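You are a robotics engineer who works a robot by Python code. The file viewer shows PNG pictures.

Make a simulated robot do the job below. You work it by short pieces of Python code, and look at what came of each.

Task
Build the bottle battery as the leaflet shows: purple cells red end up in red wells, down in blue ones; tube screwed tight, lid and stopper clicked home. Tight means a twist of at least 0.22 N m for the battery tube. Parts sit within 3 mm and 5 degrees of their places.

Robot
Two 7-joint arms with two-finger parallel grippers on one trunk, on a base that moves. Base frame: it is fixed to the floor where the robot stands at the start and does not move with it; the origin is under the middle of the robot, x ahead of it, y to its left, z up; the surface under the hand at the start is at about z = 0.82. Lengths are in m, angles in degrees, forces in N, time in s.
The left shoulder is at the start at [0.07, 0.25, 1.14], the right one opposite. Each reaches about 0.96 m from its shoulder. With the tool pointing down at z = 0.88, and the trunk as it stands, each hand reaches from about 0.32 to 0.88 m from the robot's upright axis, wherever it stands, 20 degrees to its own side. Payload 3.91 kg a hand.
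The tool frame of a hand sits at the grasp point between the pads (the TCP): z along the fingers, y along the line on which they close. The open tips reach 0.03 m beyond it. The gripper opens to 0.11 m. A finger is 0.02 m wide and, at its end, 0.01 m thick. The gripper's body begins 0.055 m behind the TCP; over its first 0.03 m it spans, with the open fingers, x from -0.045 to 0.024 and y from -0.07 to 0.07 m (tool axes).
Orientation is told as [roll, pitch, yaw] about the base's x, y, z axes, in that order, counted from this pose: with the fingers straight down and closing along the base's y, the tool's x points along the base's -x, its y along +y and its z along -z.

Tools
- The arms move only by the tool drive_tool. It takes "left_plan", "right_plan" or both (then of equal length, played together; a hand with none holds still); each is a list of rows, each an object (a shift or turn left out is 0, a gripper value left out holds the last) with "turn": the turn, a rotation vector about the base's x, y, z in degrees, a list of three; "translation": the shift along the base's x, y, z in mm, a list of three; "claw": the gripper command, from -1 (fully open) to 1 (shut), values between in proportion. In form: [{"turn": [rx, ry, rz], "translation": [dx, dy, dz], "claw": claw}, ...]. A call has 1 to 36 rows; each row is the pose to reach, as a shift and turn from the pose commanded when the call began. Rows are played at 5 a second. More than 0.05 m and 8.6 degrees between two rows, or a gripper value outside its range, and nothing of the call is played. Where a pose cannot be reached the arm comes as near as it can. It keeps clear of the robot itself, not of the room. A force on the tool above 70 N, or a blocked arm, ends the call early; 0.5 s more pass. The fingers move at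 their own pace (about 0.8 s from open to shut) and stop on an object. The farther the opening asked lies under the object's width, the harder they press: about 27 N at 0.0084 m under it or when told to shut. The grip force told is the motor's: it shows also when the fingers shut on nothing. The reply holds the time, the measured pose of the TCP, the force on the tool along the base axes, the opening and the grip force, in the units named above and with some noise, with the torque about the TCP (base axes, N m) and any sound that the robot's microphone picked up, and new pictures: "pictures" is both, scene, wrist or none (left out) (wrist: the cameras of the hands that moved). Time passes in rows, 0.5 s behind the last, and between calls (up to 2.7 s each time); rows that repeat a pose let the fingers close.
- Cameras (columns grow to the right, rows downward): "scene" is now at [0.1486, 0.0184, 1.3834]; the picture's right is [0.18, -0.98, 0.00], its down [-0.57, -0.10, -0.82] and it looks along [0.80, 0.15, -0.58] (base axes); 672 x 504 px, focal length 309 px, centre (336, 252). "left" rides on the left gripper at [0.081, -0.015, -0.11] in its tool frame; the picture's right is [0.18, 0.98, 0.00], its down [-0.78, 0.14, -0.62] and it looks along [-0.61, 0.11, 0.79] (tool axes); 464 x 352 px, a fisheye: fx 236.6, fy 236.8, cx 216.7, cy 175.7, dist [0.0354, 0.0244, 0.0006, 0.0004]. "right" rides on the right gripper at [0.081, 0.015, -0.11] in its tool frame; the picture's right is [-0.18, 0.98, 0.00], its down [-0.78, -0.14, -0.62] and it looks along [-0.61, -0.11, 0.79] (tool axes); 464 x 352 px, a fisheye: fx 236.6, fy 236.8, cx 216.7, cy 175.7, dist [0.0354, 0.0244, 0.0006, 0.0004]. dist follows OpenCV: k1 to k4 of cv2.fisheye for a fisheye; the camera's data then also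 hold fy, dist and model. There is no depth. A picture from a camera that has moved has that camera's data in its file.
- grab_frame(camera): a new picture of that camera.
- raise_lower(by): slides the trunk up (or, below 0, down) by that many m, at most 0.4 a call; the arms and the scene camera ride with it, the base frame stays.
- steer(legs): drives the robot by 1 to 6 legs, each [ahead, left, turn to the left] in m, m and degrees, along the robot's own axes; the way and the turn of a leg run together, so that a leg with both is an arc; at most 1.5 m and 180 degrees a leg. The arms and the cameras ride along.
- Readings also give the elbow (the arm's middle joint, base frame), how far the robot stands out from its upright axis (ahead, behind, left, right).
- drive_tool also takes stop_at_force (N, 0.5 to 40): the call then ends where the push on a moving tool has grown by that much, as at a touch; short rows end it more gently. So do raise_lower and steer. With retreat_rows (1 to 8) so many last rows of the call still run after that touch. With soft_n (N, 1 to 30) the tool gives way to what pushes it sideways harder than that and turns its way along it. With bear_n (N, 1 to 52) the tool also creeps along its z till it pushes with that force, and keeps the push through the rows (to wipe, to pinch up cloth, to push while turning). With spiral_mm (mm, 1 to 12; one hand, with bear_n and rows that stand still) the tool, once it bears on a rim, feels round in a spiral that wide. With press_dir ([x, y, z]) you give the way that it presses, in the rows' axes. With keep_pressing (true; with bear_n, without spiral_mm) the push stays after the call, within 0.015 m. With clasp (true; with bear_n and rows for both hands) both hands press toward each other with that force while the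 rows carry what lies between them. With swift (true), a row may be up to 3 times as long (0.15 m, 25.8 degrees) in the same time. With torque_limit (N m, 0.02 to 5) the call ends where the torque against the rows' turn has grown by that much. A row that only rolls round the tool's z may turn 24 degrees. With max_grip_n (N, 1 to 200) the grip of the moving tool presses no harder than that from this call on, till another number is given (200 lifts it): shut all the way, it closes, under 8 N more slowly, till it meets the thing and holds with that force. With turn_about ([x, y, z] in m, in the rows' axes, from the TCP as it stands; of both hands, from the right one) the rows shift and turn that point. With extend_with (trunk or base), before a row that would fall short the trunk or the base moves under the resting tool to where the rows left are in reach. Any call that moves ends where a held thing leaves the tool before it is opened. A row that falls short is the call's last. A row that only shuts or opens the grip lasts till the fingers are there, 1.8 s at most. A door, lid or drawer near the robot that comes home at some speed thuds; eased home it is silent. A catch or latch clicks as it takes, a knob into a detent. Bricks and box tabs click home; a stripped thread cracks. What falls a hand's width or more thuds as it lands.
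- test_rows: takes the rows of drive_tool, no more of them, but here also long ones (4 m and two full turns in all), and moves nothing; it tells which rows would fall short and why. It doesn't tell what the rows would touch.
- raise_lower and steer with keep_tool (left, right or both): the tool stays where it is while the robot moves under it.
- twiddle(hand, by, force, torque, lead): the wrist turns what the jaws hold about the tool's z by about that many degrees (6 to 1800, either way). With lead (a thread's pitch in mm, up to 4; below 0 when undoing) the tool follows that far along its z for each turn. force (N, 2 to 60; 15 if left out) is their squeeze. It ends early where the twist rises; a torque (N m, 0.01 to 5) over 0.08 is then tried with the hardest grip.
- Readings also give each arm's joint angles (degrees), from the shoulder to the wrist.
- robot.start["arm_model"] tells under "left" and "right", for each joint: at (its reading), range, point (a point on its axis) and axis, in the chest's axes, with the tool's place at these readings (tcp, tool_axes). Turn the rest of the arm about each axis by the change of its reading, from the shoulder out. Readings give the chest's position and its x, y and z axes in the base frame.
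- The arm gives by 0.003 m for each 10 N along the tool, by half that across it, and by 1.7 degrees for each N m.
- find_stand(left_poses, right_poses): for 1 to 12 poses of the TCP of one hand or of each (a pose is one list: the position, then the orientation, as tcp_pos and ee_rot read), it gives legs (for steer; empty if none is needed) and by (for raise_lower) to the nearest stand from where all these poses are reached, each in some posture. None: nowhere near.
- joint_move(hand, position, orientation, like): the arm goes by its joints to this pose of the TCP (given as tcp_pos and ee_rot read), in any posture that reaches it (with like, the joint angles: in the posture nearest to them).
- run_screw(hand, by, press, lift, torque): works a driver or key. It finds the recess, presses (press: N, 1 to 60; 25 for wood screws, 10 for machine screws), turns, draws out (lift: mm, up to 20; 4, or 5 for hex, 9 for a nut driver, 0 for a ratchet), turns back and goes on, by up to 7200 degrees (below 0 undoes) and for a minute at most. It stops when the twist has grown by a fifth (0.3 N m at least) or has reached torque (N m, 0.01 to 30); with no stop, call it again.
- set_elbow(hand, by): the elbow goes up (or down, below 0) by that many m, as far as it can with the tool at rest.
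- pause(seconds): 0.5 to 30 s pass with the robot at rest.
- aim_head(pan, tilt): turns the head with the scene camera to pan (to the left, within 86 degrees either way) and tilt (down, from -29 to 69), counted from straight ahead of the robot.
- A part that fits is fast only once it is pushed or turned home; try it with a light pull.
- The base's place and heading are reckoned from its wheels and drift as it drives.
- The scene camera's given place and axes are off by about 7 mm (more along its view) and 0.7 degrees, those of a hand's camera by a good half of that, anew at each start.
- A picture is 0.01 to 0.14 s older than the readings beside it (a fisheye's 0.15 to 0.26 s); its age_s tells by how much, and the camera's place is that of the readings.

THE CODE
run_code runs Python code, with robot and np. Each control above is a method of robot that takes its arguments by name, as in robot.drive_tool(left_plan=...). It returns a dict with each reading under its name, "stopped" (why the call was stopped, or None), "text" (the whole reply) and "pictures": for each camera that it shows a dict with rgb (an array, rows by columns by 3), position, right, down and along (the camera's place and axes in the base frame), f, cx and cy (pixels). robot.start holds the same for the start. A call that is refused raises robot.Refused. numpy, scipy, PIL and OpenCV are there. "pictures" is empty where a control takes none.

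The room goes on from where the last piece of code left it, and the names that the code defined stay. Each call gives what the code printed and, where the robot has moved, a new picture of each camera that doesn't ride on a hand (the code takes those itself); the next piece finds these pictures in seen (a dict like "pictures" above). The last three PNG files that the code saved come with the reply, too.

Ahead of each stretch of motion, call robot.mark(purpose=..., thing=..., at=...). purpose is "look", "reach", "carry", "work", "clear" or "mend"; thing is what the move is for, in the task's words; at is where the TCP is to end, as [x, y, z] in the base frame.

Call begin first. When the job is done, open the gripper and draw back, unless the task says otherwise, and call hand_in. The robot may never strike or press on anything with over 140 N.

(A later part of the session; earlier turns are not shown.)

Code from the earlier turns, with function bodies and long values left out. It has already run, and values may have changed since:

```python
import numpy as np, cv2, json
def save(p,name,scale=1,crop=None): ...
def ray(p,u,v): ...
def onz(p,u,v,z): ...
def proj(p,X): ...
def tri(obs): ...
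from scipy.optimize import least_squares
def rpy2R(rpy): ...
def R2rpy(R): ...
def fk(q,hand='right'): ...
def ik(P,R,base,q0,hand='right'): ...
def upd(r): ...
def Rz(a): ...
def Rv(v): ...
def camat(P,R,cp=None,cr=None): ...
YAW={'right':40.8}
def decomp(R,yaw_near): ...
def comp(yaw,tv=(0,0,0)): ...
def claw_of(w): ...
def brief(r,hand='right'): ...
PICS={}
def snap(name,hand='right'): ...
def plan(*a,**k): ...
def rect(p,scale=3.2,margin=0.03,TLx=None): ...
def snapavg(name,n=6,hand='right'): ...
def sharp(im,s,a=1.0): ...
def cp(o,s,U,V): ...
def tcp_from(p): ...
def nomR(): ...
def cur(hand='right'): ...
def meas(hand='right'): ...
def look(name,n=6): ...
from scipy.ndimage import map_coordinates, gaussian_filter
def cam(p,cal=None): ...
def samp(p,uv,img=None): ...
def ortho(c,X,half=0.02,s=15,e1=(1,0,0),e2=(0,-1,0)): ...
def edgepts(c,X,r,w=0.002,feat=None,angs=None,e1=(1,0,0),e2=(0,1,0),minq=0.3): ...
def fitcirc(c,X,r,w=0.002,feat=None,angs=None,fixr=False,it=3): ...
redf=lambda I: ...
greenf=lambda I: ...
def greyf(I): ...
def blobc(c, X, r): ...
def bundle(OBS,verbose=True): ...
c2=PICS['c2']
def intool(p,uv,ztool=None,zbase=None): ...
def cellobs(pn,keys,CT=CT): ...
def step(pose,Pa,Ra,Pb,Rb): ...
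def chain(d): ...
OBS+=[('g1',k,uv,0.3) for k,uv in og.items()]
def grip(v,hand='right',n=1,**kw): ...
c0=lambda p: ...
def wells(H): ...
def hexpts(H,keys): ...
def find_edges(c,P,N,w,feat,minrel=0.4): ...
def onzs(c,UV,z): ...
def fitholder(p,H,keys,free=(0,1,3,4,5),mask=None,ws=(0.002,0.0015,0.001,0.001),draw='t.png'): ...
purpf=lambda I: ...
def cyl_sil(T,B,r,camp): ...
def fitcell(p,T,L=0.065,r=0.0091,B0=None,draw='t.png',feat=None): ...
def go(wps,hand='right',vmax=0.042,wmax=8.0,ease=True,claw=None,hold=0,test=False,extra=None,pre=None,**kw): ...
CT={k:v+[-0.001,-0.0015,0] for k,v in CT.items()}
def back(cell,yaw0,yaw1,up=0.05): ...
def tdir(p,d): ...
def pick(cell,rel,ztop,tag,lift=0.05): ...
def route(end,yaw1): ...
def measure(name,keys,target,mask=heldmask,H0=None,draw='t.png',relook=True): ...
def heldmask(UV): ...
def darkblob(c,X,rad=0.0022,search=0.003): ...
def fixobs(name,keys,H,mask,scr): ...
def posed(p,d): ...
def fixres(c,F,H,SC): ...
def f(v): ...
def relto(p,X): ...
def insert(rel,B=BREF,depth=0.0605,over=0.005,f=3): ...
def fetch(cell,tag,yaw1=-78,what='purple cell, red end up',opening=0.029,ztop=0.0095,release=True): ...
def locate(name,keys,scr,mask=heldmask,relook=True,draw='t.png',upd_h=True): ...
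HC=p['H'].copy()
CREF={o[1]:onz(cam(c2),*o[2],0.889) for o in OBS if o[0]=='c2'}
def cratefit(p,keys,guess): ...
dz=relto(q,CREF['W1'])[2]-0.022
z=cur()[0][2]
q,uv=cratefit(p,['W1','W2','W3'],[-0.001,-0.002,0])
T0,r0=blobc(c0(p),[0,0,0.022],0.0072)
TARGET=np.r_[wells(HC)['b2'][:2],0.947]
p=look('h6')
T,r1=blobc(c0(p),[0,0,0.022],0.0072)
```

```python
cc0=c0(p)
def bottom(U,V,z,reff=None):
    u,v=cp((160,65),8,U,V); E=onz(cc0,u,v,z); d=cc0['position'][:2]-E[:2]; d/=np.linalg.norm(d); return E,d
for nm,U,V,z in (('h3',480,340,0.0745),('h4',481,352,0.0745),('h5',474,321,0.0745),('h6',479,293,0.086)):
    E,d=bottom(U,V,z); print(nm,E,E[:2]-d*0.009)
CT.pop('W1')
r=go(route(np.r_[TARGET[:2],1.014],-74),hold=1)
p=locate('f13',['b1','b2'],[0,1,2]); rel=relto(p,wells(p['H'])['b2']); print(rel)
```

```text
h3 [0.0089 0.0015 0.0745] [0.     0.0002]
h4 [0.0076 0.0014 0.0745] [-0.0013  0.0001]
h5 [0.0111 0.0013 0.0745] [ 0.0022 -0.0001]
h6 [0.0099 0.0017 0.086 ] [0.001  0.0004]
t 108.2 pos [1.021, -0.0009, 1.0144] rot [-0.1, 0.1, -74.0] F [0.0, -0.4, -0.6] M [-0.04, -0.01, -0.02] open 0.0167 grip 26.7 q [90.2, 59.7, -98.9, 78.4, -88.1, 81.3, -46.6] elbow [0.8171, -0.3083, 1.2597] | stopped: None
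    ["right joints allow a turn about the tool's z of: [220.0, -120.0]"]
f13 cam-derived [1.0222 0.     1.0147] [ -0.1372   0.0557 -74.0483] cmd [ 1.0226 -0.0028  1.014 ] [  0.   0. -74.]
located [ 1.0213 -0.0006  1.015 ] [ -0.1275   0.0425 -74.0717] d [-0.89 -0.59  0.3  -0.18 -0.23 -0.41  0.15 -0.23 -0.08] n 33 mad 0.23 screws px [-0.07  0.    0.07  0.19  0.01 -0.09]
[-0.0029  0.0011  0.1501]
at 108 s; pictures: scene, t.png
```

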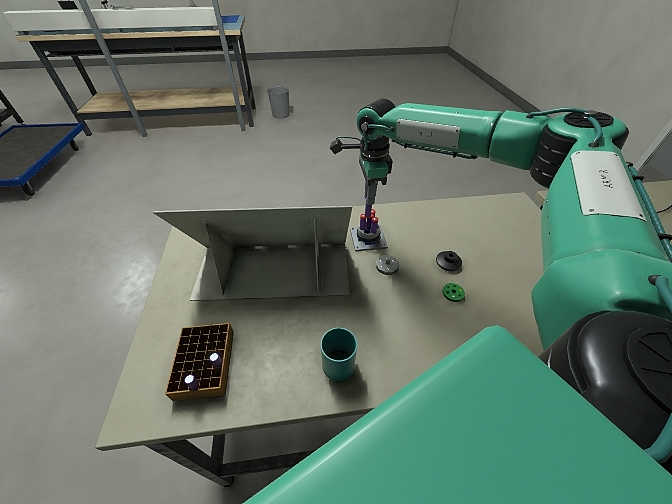

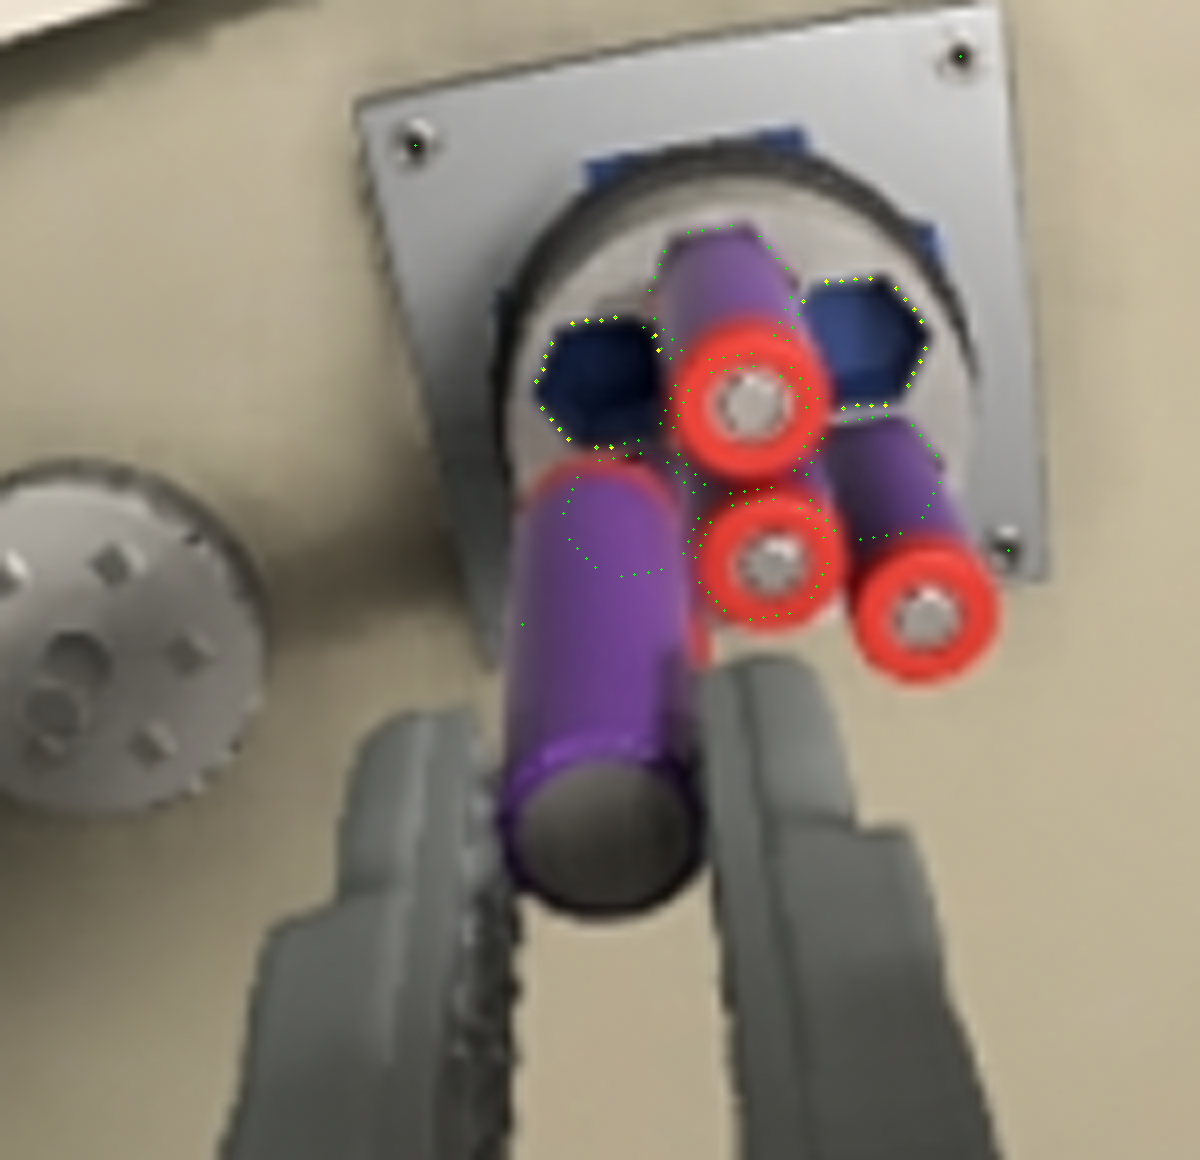

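```python
def lower_blue(k,B,p,zrel=0.091):
    yaw=YAW['right']; w=wells(p['H']); out=(w[k]-w['c']); out/=np.linalg.norm(out)
    P=w[k]-tdir(None,B)+[0.0009,0,0]+0.0006*out; z=cur()[0][2]
    return go([(np.r_[P[:2],z-0.005],yaw),(np.r_[P[:2],HC[2]+zrel],yaw)],vmax=0.005,ease=False,stop_at_force=3)
B=np.array([0.0008,0.0004])
r=lower_blue('b2',B,p)
p=locate('f14',['b1','b2'],[0,2],mask=lambda UV:heldmask(UV)|((UV[:,1]>99)&(UV[:,0]>207)&(UV[:,0]<233))); rel=relto(p,wells(p['H'])['b2']); print(rel)
```

```text
t 111.1 pos [1.0225, -0.0028, 0.9559] rot [-0.1, 0.1, -74.0] F [1.0, 0.3, 0.2] M [0.03, 0.04, 0.03] open 0.0167 grip 27.2 q [86.3, 58.6, -101.6, 76.5, -88.4, 75.1, -47.2] elbow [0.8148, -0.3011, 1.2448] | stopped: None
    ["right joints allow a turn about the tool's z of: [220.0, -120.0]"]
f14 cam-derived [ 1.0224 -0.0039  0.956 ] [ -0.0816  -0.0767 -74.0951] cmd [ 1.0229 -0.0037  0.9559] [  0.   0. -74.]
located [ 1.0215 -0.0024  0.956 ] [ -0.0921  -0.0668 -74.0414] d [-0.9   1.5  -0.06  0.12  0.22  0.94  0.15 -0.05 -0.09] n 17 mad 0.19 screws px [-0.   -0.06  0.02  0.05]
[-0.0006  0.0013  0.0911]
at 111 s; pictures: scene, t.png
```

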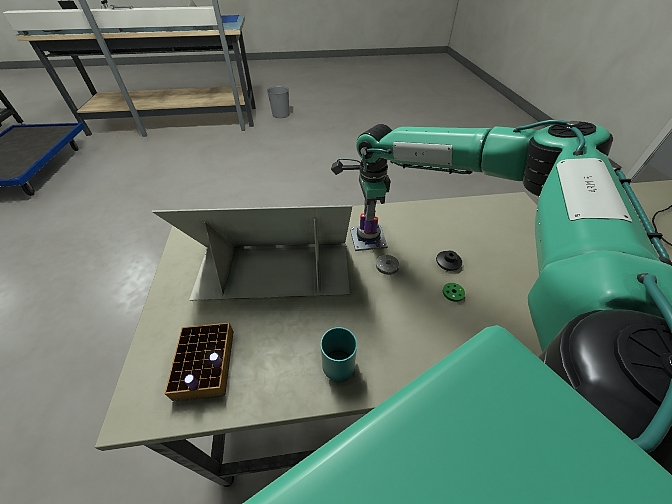

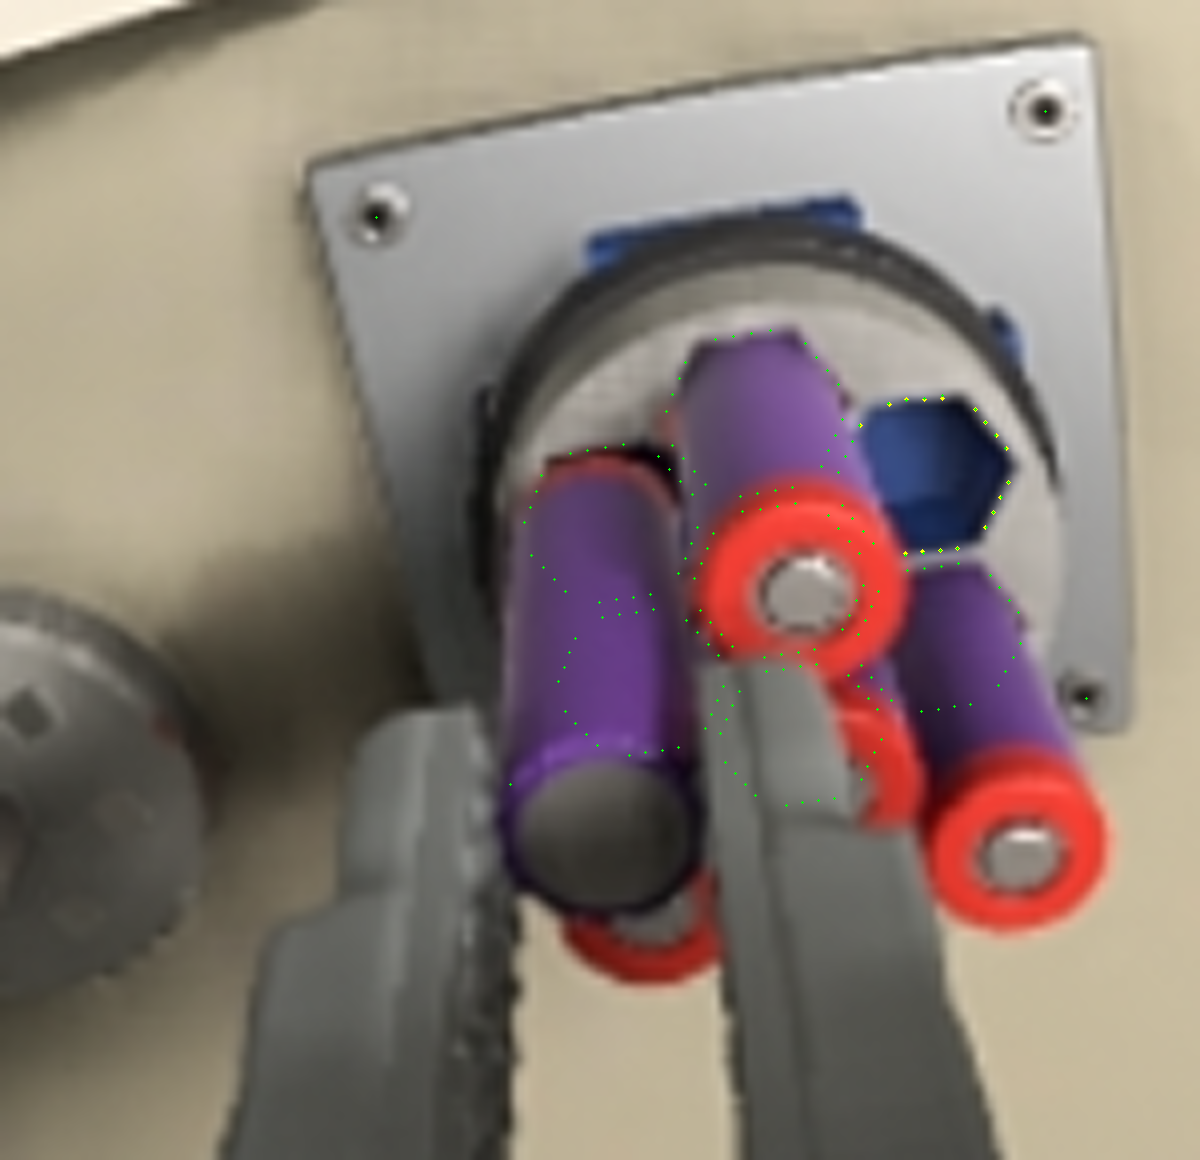

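```python
def insert_blue(rel,B,zend=0.077):
    yaw=YAW['right']; P=cur()[0]+tdir(None,rel[:2]-B)
    return go([(P+[0,0,-0.0015],yaw),(P+[0,0,-(rel[2]-zend)],yaw)],vmax=0.0025,ease=False,stop_at_force=2.5)
bmask=lambda UV:heldmask(UV)|((UV[:,1]>99)&(UV[:,0]>207)&(UV[:,0]<233))
r=insert_blue(rel,B)
p=locate('f15',['b1'],[0,2],mask=bmask); rel=relto(p,wells(p['H'])['b2']); print(rel)
```

```text
t 112.8 pos [1.0242, -0.0045, 0.9469] rot [-0.1, 0.1, -74.0] F [-0.2, 0.0, 0.5] M [0.01, 0.02, 0.05] open 0.0167 grip 27.0 q [85.3, 58.3, -101.5, 75.7, -88.5, 74.2, -47.6] elbow [0.8166, -0.2993, 1.2411] | stopped: stopped in row 6 (right hand): the force on the tool changed by as much as was asked; the commanded pose now lies on the row's line, as far along as the tool got
    ["right joints allow a turn about the tool's z of: [220.0, -120.0]", "stopped in row 6 (right hand): the force on the tool changed by as much as was asked; the commanded pose now lies on the row's line, as far along as the tool got"]
f15 cam-derived [ 1.0237 -0.0049  0.9483] [ -0.12    -0.0556 -74.1084] cmd [ 1.0241 -0.0049  0.9476] [  0.   0. -74.]
located [ 1.0233 -0.0032  0.9467] [ -0.1288  -0.0459 -74.0628] d [-0.35  1.67 -1.6   0.12  0.2   0.8   0.19 -0.01 -0.05] n 17 mad 0.3 screws px [-0.01 -0.06  0.03  0.04]
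[ 0.0006 -0.0002  0.0818]
at 113 s; pictures: scene, t.png
```

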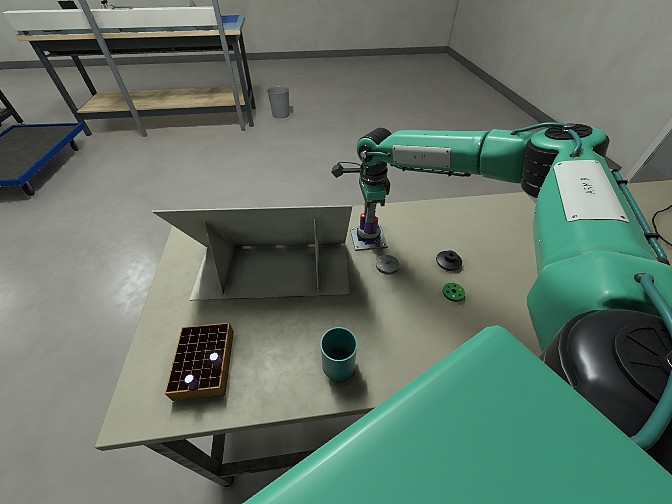

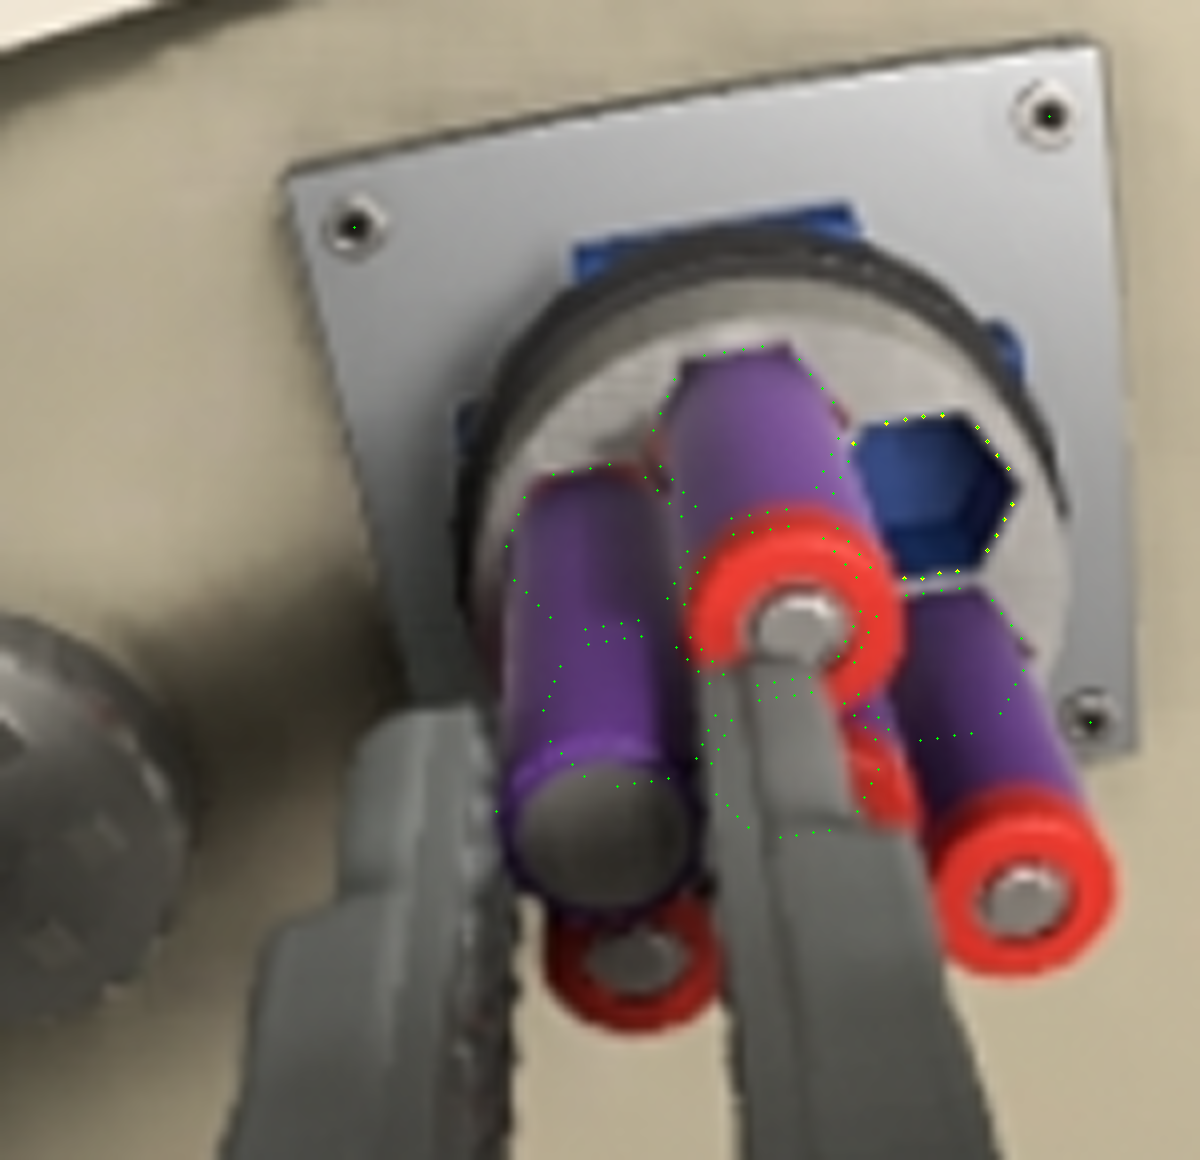

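```python
robot.mark(purpose='clear',thing='purple cell, red end down',at=[float(x) for x in cur()[0]+[0,0,0.04]])
r=grip(claw_of(0.024))
p=locate('f16',['b1'],[0,2],mask=bmask)
def tops(p,keys):
    for k in keys:
        w=wells(p['H'])[k]; X,r_=blobc(cam(p),np.r_[w[:2],0.9150],0.0072 if k[0]=='b' else 0.0042); print(k,np.round((X-w)*1000,1),round(r_*1000,2))
tops(p,['b2','r3'])
```

```text
t 113.3 pos [1.0241, -0.0045, 0.9472] rot [-0.1, 0.1, -74.0] F [-0.3, -0.6, 1.2] M [-0.02, 0.0, -0.03] open 0.024 grip 0.0 q [85.3, 58.3, -101.5, 75.7, -88.5, 74.3, -47.7] elbow [0.8167, -0.3019, 1.2402] | stopped: None
    ["right joints allow a turn about the tool's z of: [220.0, -120.0]"]
f16 cam-derived [ 1.0237 -0.0048  0.9474] [ -0.1404   0.0335 -74.0147] cmd [ 1.0241 -0.0049  0.9476] [  0.   0. -74.]
located [ 1.0233 -0.0041  0.9471] [ -0.1372   0.0297 -74.0067] d [-0.43  0.7  -0.33 -0.05 -0.07  0.14  0.19 -0.05 -0.11] n 16 mad 0.37 screws px [-0.02 -0.    0.03 -0.  ]
b2 [-0.1 -0.7 50.1] 7.21
r3 [-3.2 -0.2 50.1] 4.7
at 113 s; pictures: scene, t.png
```

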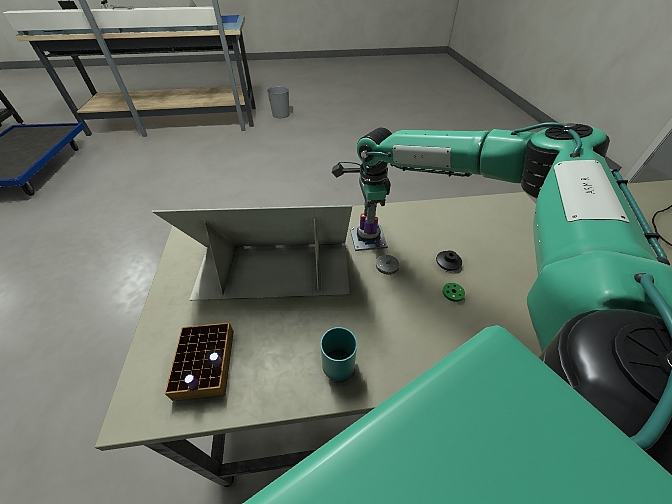

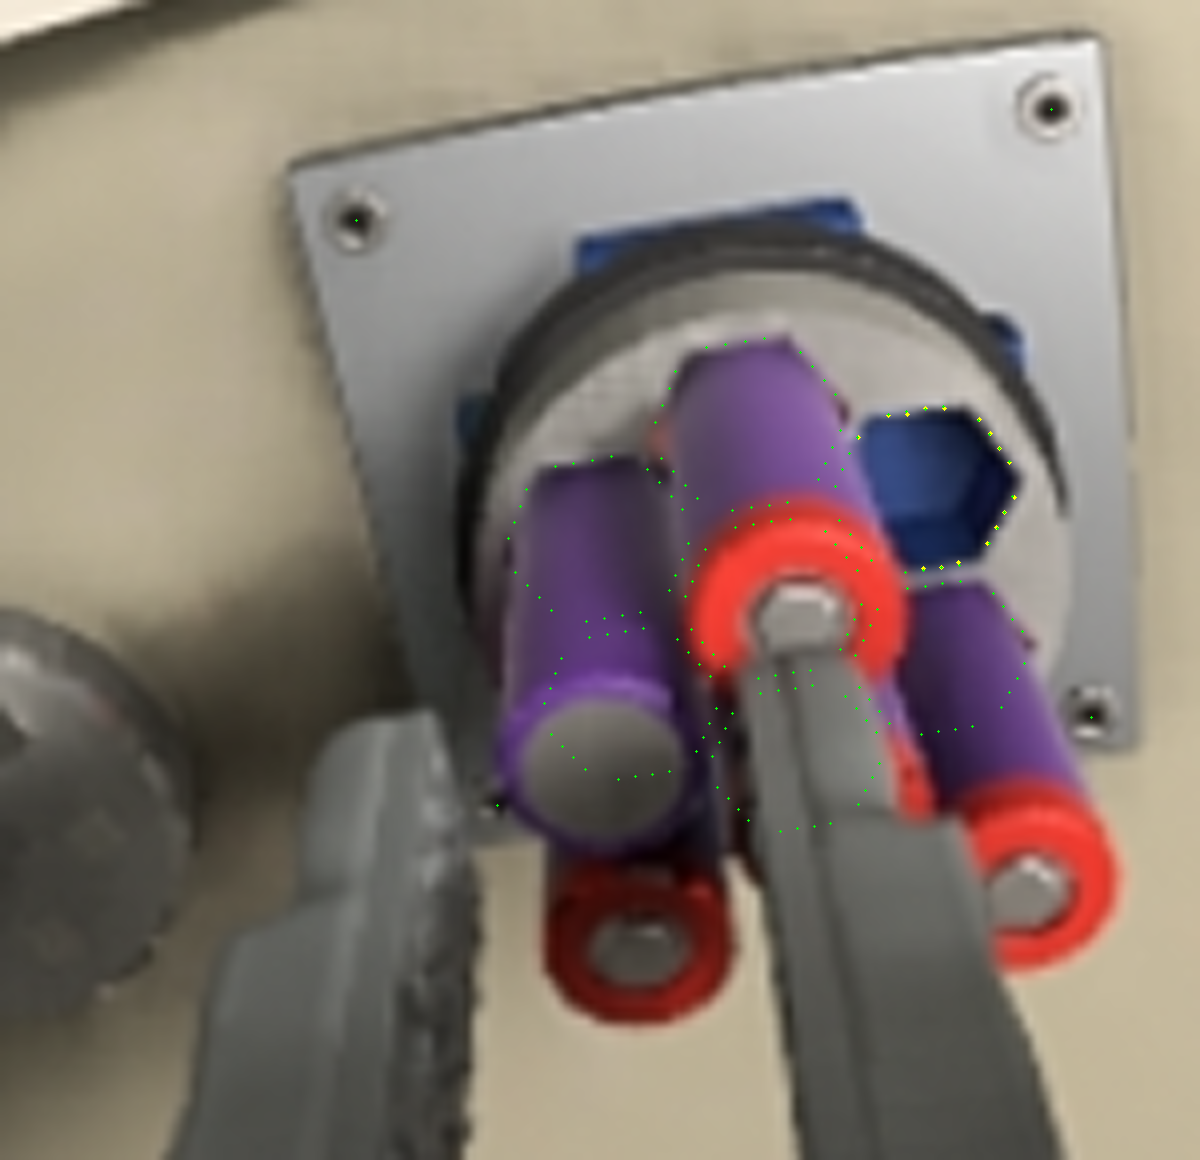

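```python
HC=p['H'].copy()
def fetch2(cell,tag,yaw1=-78):
    CT[cell]=CREF[cell]+[-0.0011,-0.0017,0]
    robot.mark(purpose='reach',thing='purple cell, red end down',at=[float(CT[cell][0]),float(CT[cell][1]),0.9105])
    r=go(back(cell,YAW['right'],yaw1,up=0.03),hold=1,claw=[(0.25,claw_of(0.029))])
    p=look('c'+tag); o=cellobs('c'+tag,[cell],CT); rel=intool(p,o[cell],zbase=0.889+p['P'][2]-np.mean([p['P'][2],meas()[0][2],cur()[0][2]])); print('rel',rel); save(p,'r.png',2)
    return rel
rel=fetch2('W2','7')
```

```text
t 118.2 pos [0.5782, 0.2758, 0.9393] rot [-0.1, 0.0, -78.1] F [-0.1, 0.7, -0.5] M [0.04, 0.0, 0.0] open 0.029 grip 0.1 q [83.6, 17.1, -102.4, 103.4, -99.6, 77.5, 27.0] elbow [0.7861, -0.0203, 1.2165] | stopped: None
    ["right joints allow a turn about the tool's z of: [150.0, -200.0]"]
c7 cam-derived [0.5789 0.2762 0.9411] [ -0.0014  -0.1297 -78.2227] cmd [0.5788 0.2772 0.942 ] [  0.   0. -78.]
c7 W2 [0.5793 0.2739 0.889 ] [ 0.49 -3.27  0.  ] 7.0
rel [-0.0021 -0.      0.0518]
at 118 s; pictures: scene, r.png
```

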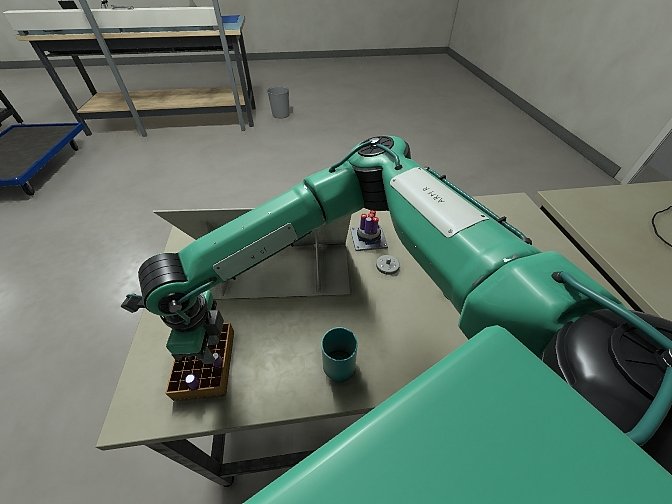

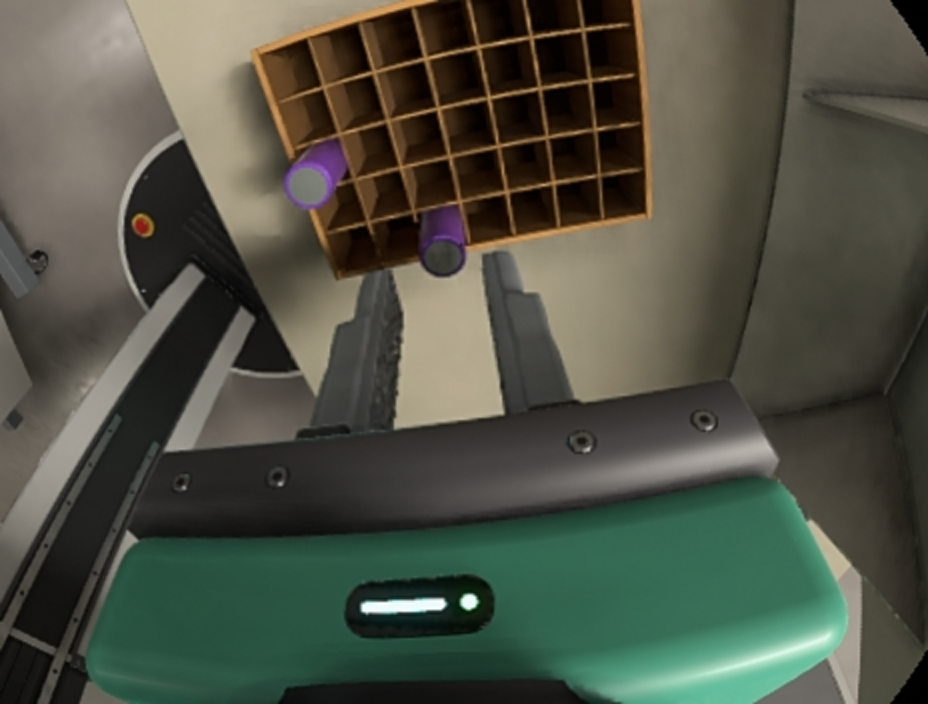

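```python
def gridpts(g):
    t=np.radians(g[2]); a=np.array([np.cos(t),np.sin(t),0]); b=np.array([-a[1],a[0],0]); o=np.array([g[0],g[1],0.863]); P=[];N=[]
    for i in range(1,7):
        for j in range(5):
            for s in (0.35,0.65): P.append(o+a*(i-3.5)*g[3]+b*(j+s-2.5)*g[3]); N.append(a)
    for j in range(1,5):
        for i in range(7):
            for s in (0.35,0.65): P.append(o+a*(i+s-3.5)*g[3]+b*(j-2.5)*g[3]); N.append(b)
    return np.array(P),np.array(N)
def gridfit(p,g=None):
    c=cam(p); g=np.array([0.5885,0.3215,15.2,0.0201] if g is None else g); sc=np.array([1e-3,1e-3,1,1e-3])
    for w in (0.004,0.003,0.002,0.002):
        P,N=gridpts(g); rs=np.linspace(-w,w,41); W=P[:,None]+N[:,None]*rs[None,:,None]; uv=proj(c,W.reshape(-1,3)).reshape(len(P),41,2)
        I=samp(c,uv); f_=gaussian_filter(I[...,0]+I[...,1]-1.5*I[...,2],(0,1)); j=np.clip(f_.argmax(1),1,39); i=np.arange(len(P))
        a,b,d=f_[i,j-1],f_[i,j],f_[i,j+1]; dj=np.clip(0.5*(a-d)/(a-2*b+d-1e-12),-1,1)
        m=uv[:,20]; ok=(b-np.maximum(f_[:,0],f_[:,-1])>20)&(m[:,1]>4)&(m[:,1]<195)&~((m[:,1]>118)&(m[:,0]>150)&(m[:,0]<290))
        E=P+N*(rs[j]+dj*(rs[1]-rs[0]))[:,None]
        s=least_squares(lambda v:((gridpts(v*sc)[0]-E)*N).sum(1)[ok]*1e3,g/sc,loss='soft_l1',f_scale=0.1); g=s.x*sc
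    return g,ok.sum(),np.median(np.abs(s.fun))
for n in ('c2','h1','g2s','gs3','c6','g6','gs6','c7'):
    p=PICS[n]; g,k,m=gridfit(p); h=cam(p)['position'][2]-0.863
    print(n,g[:3],round(g[3]*1000,3),k,round(m,3),'z cam',round(p['P'][2],4),'z cmd',round(p['cmd'][0][2],4),'z by grid',round(p['P'][2]+h*(0.0201/g[3]-1),4))
```

```text
c2 [ 0.5902  0.325  15.3243] 19.861 53 0.118 z cam 0.9439 z cmd 0.942 z by grid 0.9462
h1 [ 0.5876  0.3232 15.5266] 19.837 52 0.093 z cam 0.9635 z cmd 0.9616 z by grid 0.9663
g2s [ 0.5895  0.3225 15.2541] 19.78 51 0.079 z cam 0.8986 z cmd 0.8966 z by grid 0.901
gs3 [ 0.5886  0.3255 15.5325] 19.663 28 0.079 z cam 0.8989 z cmd 0.8982 z by grid 0.9021
c6 [ 0.5892  0.3229 15.5427] 19.89 29 0.077 z cam 0.942 z cmd 0.942 z by grid 0.944
numpy/_core/fromnumeric.py:3860: RuntimeWarning: Mean of empty slice.
  return _methods._mean(a, axis=axis, dtype=dtype,
numpy/_core/_methods.py:144: RuntimeWarning: invalid value encountered in scalar divide
  ret = ret.dtype.type(ret / rcount)
g6 [-0.4982  4.2475 15.6322] 19.618 0 nan z cam 0.911 z cmd 0.911 z by grid 0.9149
gs6 [ 0.5905  0.3233 15.3644] 19.867 36 0.053 z cam 0.9113 z cmd 0.9102 z by grid 0.9132
c7 [ 0.5887  0.3214 15.0171] 19.74 102 0.065 z cam 0.9411 z cmd 0.942 z by grid 0.9445
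at 118 s; pictures: none, as the robot has not moved
```

```python
def disc(p,z=0.022):
    X,r_=blobc(c0(p),[0,0,z],0.0072); return X,r_
def pick_blue(cell,rel,tag,kx=0.6):
    yaw=YAW['right']; P=cur()[0]+tdir(None,[kx*rel[0],rel[1]-0.0002]); z=P[2]
    r=go([(np.r_[P[:2],z-0.012],yaw),(np.r_[P[:2],0.9105],yaw)],vmax=0.014)
    p=look('g'+tag); X,r_=disc(p); g,k,m=gridfit(p,[0.589,0.3225,15.3,0.0198]); h=cam(p)['position'][2]-0.863; zt=p['P'][2]+h*(0.0198/g[3]-1)
    print('in tool',X,r_,'z by grid',zt,k,m); save(p,'r1.png',8,(160,65,290,185))
    assert np.abs(X[:2]).max()<0.003 and abs(zt-0.9108)<0.003
    dy=X[1]-0.0002; dz=0.9108-zt
    if abs(dy)>0.0006 or abs(dz)>0.001: r=go([(cur()[0]+tdir(None,[0,dy])+[0,0,0.7*dz],yaw)],extra=[{'claw':1.0}])
    else: r=grip(1.0)
    assert 0.014<r['right_opening']<0.02
    robot.mark(purpose='carry',thing='purple cell, red end down',at=[float(x) for x in TARGET])
    r=go([(cur()[0]+[0,0,0.05],yaw)],vmax=0.02,stop_at_force=5)
    p=look('h'+tag); save(p,'r2.png',8,(160,65,290,185)); return r
TARGET=np.r_[wells(HC)['b3'][:2],0.947]
r=pick_blue('W2',rel,'7')
assert r['stopped'] is None and r['right_opening']>0.014
r=go(route(np.r_[TARGET[:2],1.014],-194),hold=1)
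p=locate('f17',['b1','b3'],[0,1,3],mask=bmask); rel=relto(p,wells(p['H'])['b3']); print(rel)
```

```text
t 119.6 pos [0.5781, 0.2753, 0.9111] rot [-0.1, 0.0, -78.1] F [0.7, -0.2, 0.0] M [-0.03, -0.02, -0.01] open 0.029 grip 0.0 q [81.2, 16.7, -104.0, 101.8, -102.2, 75.7, 26.8] elbow [0.7852, -0.017, 1.1996] | stopped: None
    ["right joints allow a turn about the tool's z of: [150.0, -200.0]"]
g7 cam-derived [0.5778 0.2758 0.9112] [ -0.0021   0.013  -78.1778] cmd [0.5788 0.2759 0.9105] [  0.   0. -78.]
in tool [0.001  0.0002 0.022 ] 0.006198433930640986 z by grid 0.913143970566262 98 0.06324608328036033
t 120.2 pos [0.5787, 0.2771, 0.9103] rot [-0.1, -0.1, -78.1] F [0.1, -0.1, 0.0] M [-0.04, -0.03, -0.01] open 0.0167 grip 26.9 q [81.1, 16.6, -104.0, 101.6, -102.2, 75.7, 26.7] elbow [0.7852, -0.017, 1.1996] | stopped: None
    ["right joints allow a turn about the tool's z of: [150.0, -200.0]"]
t 122.7 pos [0.5795, 0.2754, 0.9588] rot [-0.2, 0.0, -78.1] F [0.0, 0.9, 0.3] M [0.0, -0.01, 0.03] open 0.0167 grip 26.9 q [84.8, 17.7, -101.0, 104.4, -98.2, 79.1, 27.0] elbow [0.7874, -0.0262, 1.222] | stopped: None
    ["right joints allow a turn about the tool's z of: [160.0, -200.0]"]
h7 cam-derived [0.5778 0.2753 0.9596] [ -0.0103  -0.0478 -78.3663] cmd [0.5788 0.2759 0.9589] [  0.   0. -78.]
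t 128.1 pos [1.0457, -0.028, 1.0124] rot [-0.1, 0.0, 166.1] F [-0.3, 0.3, -0.8] M [-0.02, -0.02, -0.02] open 0.0171 grip 26.8 q [89.1, 61.1, -97.7, 74.7, -88.2, 81.4, 68.4] elbow [0.8145, -0.3158, 1.2586] | stopped: None
    ["right joints allow a turn about the tool's z of: [100.0, -240.0]"]
f17 cam-derived [ 1.0455 -0.0271  1.014 ] [ -0.0663  -0.0204 165.9883] cmd [ 1.0485 -0.0275  1.014 ] [  0.   0. 166.]
located [ 1.0458 -0.0284  1.0136] [ -0.0378  -0.0665 166.0272] d [ 0.27 -1.29 -0.43 -0.29  0.9   0.68 -0.36  0.53 -0.06] n 26 mad 0.2 screws px [ 0.09 -0.   -0.13  0.03  0.02  0.05]
[ 0.0021 -0.0018  0.1487]
at 128 s; pictures: scene, r1.png, r2.png, t.png
```

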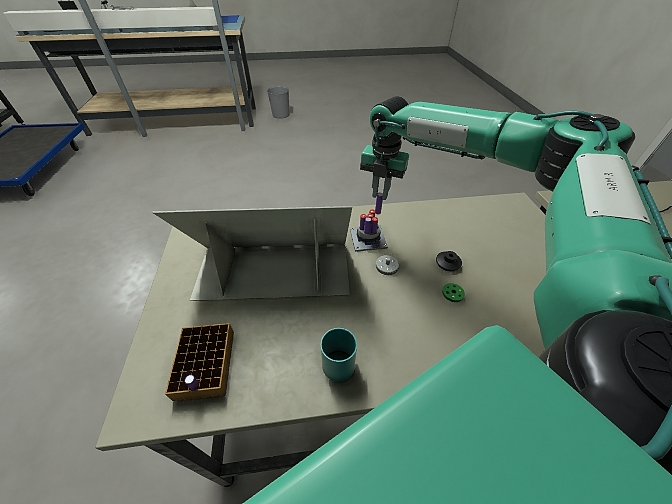

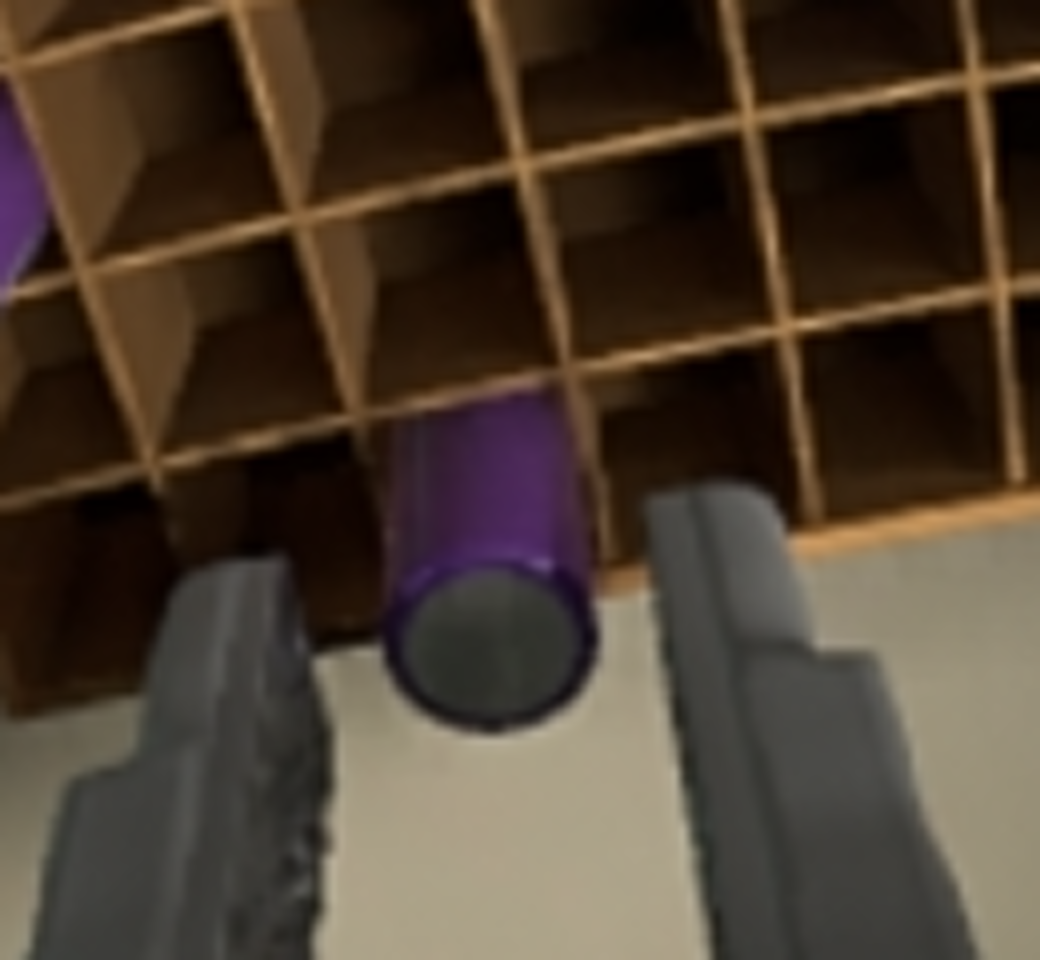

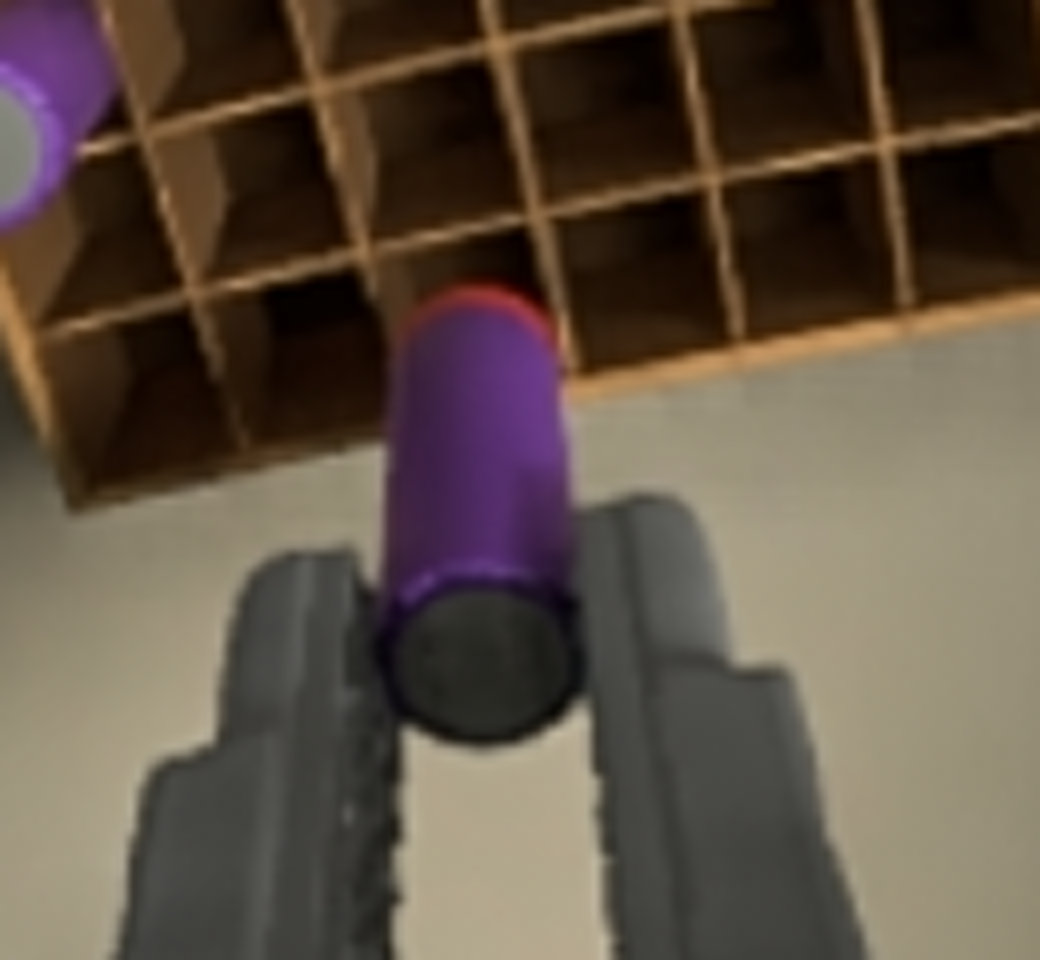

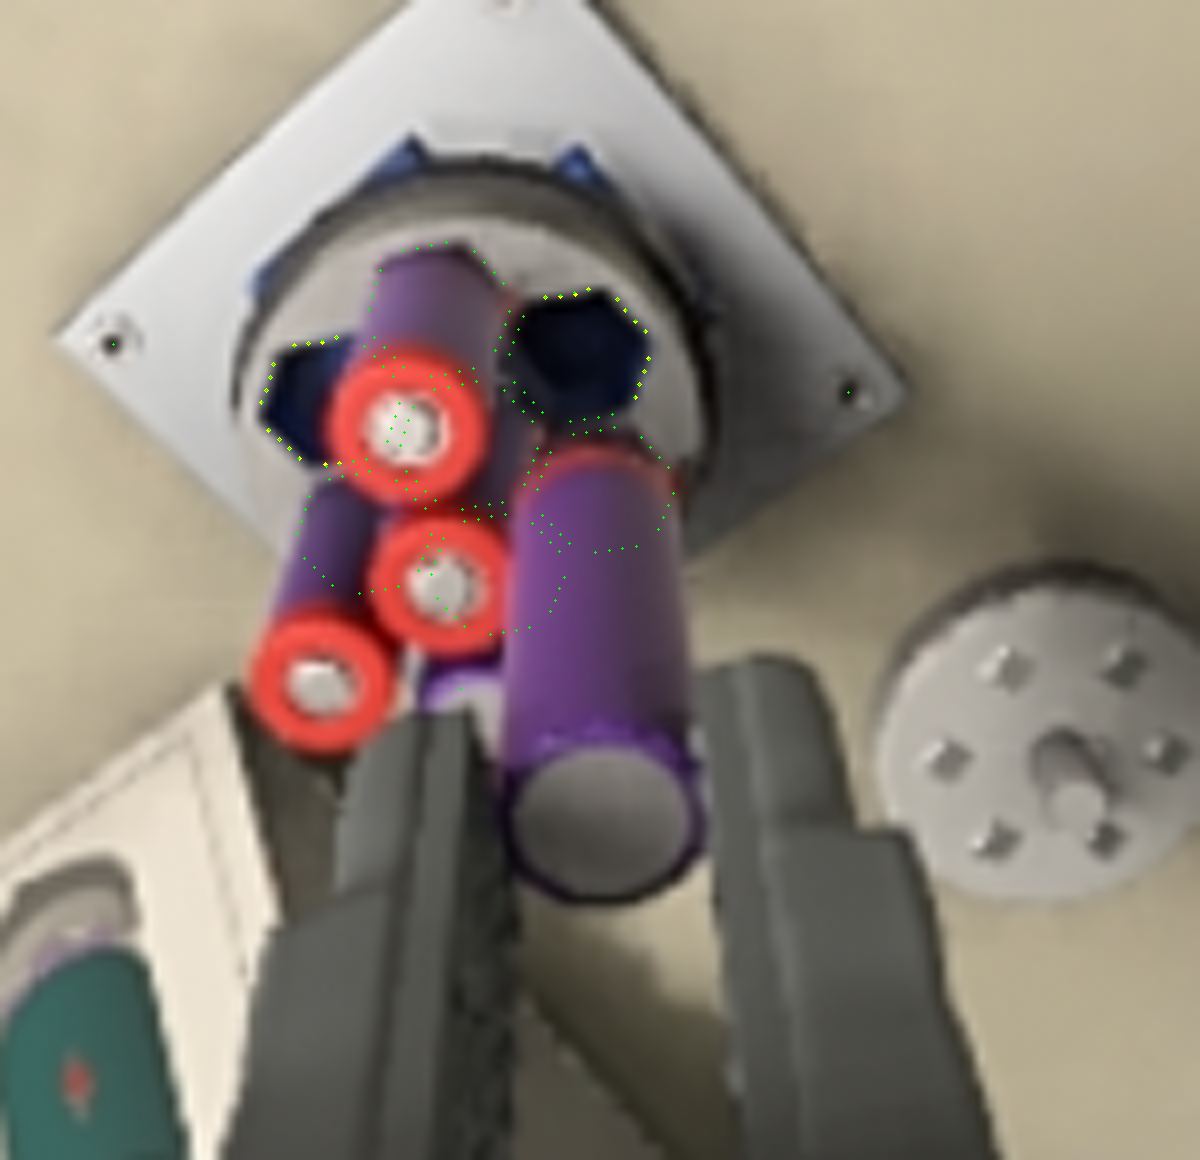

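```python
E,d=bottom(478,284,0.086); B=E[:2]-d*0.009-[0.0002,0]; print(B)
r=lower_blue('b3',B,p)
bmask=lambda UV:heldmask(UV)|((UV[:,1]>98)&(UV[:,0]>207)&(UV[:,0]<233))
p=locate('f18',['b1','b3'],[0,1,3],mask=bmask); rel=relto(p,wells(p['H'])['b3']); print(rel)
```

```text
[0.0019 0.0005]
t 130.8 pos [1.0463, -0.0257, 0.9552] rot [0.0, 0.0, 166.1] F [0.3, -0.1, -0.4] M [0.02, 0.03, 0.0] open 0.0171 grip 26.9 q [83.8, 59.4, -98.2, 72.2, -88.9, 75.9, 67.8] elbow [0.8171, -0.3057, 1.2395] | stopped: None
    ["right joints allow a turn about the tool's z of: [100.0, -240.0]"]
f18 cam-derived [ 1.0473 -0.0259  0.9574] [ -0.1018  -0.0696 166.0165] cmd [ 1.0475 -0.0267  0.9559] [  0.   0. 166.]
located [ 1.0458 -0.0263  0.9581] [ -0.0722  -0.1259 165.9998] d [-1.57 -0.33  0.63 -0.26  1.08 -0.29 -0.31  0.46  0.25] n 17 mad 0.32 screws px [ 0.06 -0.   -0.12 -0.05  0.03  0.23]
[0.0029 0.0002 0.0932]
at 131 s; pictures: scene, t.png
```

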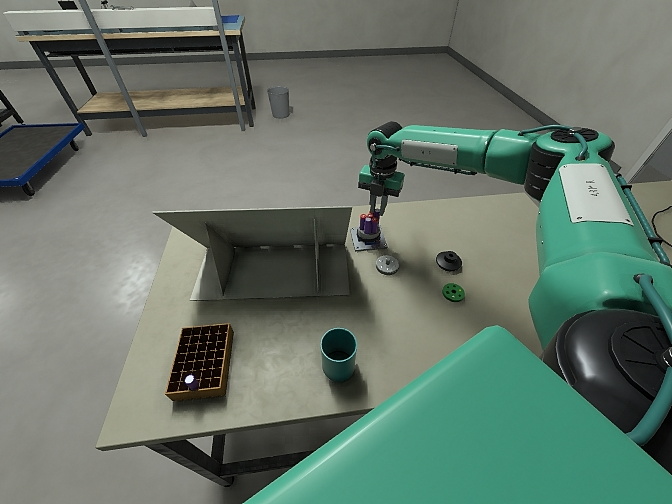

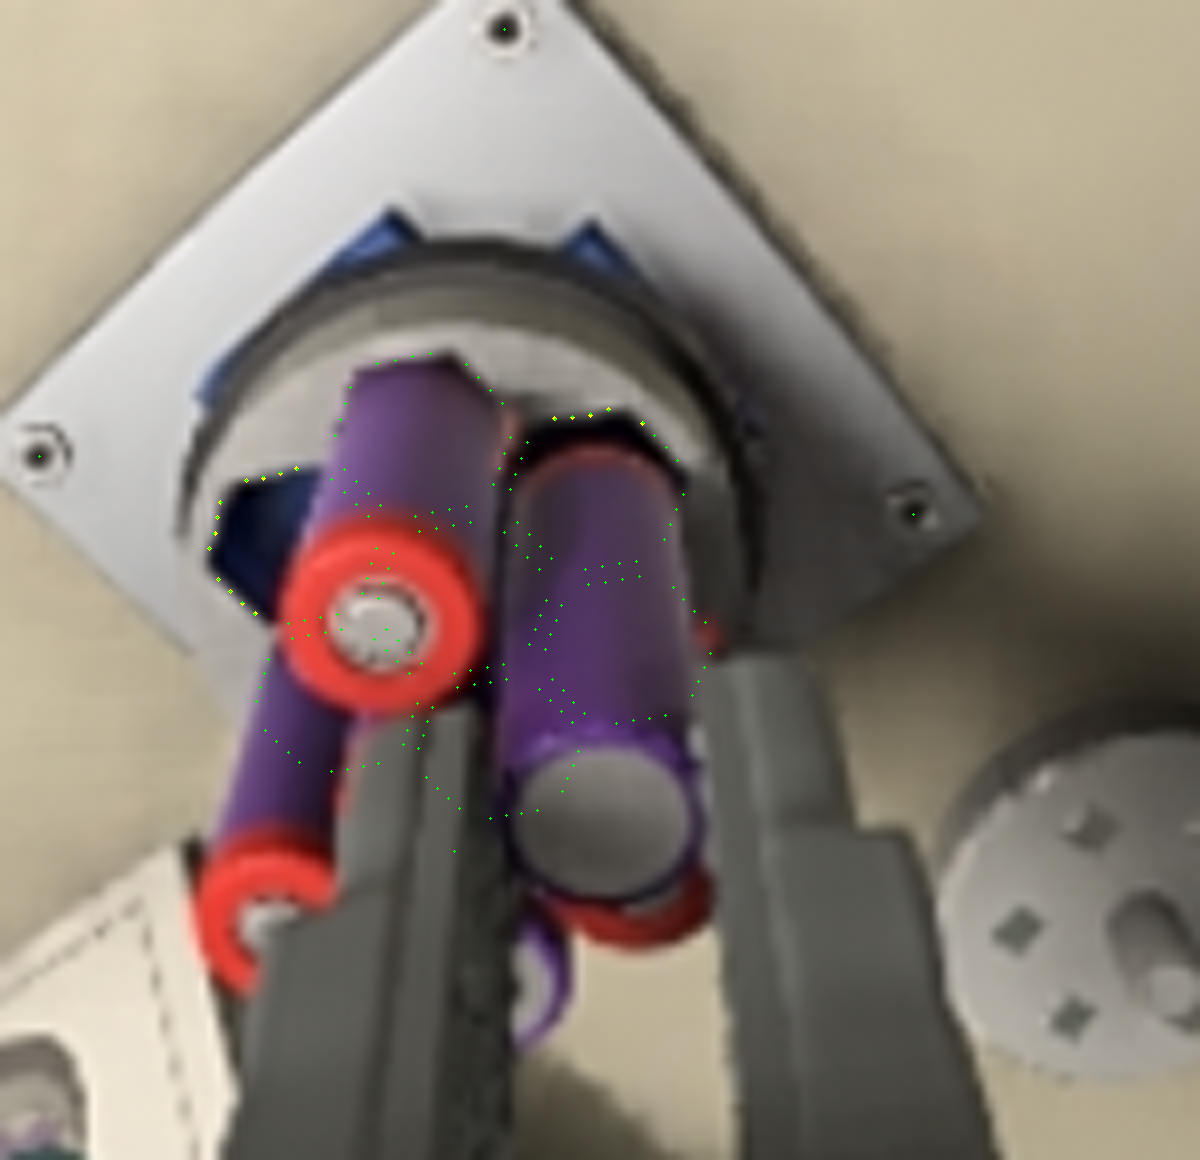

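```python
r=insert_blue(rel,B,zend=0.078)
p=locate('f19',['b1'],[0,1,3],mask=bmask); rel=relto(p,wells(p['H'])['b3']); print(rel)
```

```text
t 131.9 pos [1.0482, -0.0255, 0.9555] rot [0.0, 0.0, 166.1] F [-0.5, -0.4, 0.1] M [-0.02, -0.02, 0.02] open 0.0171 grip 26.9 q [83.6, 59.1, -98.1, 71.8, -88.9, 75.8, 67.6] elbow [0.8158, -0.3061, 1.2363] | stopped: stopped in row 3 (right hand): the force on the tool changed by as much as was asked; the commanded pose now lies on the row's line, as far along as the tool got
    ["right joints allow a turn about the tool's z of: [100.0, -240.0]", "stopped in row 3 (right hand): the force on the tool changed by as much as was asked; the commanded pose now lies on the row's line, as far along as the tool got"]
f19 cam-derived [ 1.0474 -0.0243  0.9552] [ -0.1386  -0.0891 166.0167] cmd [ 1.0478 -0.0267  0.9553] [  0.   0. 166.]
located [ 1.0469 -0.0254  0.9546] [ -0.1602  -0.1225 166.0334] d [-0.55 -1.09 -0.53  0.51  0.47  0.29 -0.38  0.3   0.18] n 12 mad 0.35 screws px [ 0.02  0.1   0.02 -0.02 -0.05  0.  ]
[0.002  0.0017 0.0898]
at 132 s; pictures: scene, t.png
```

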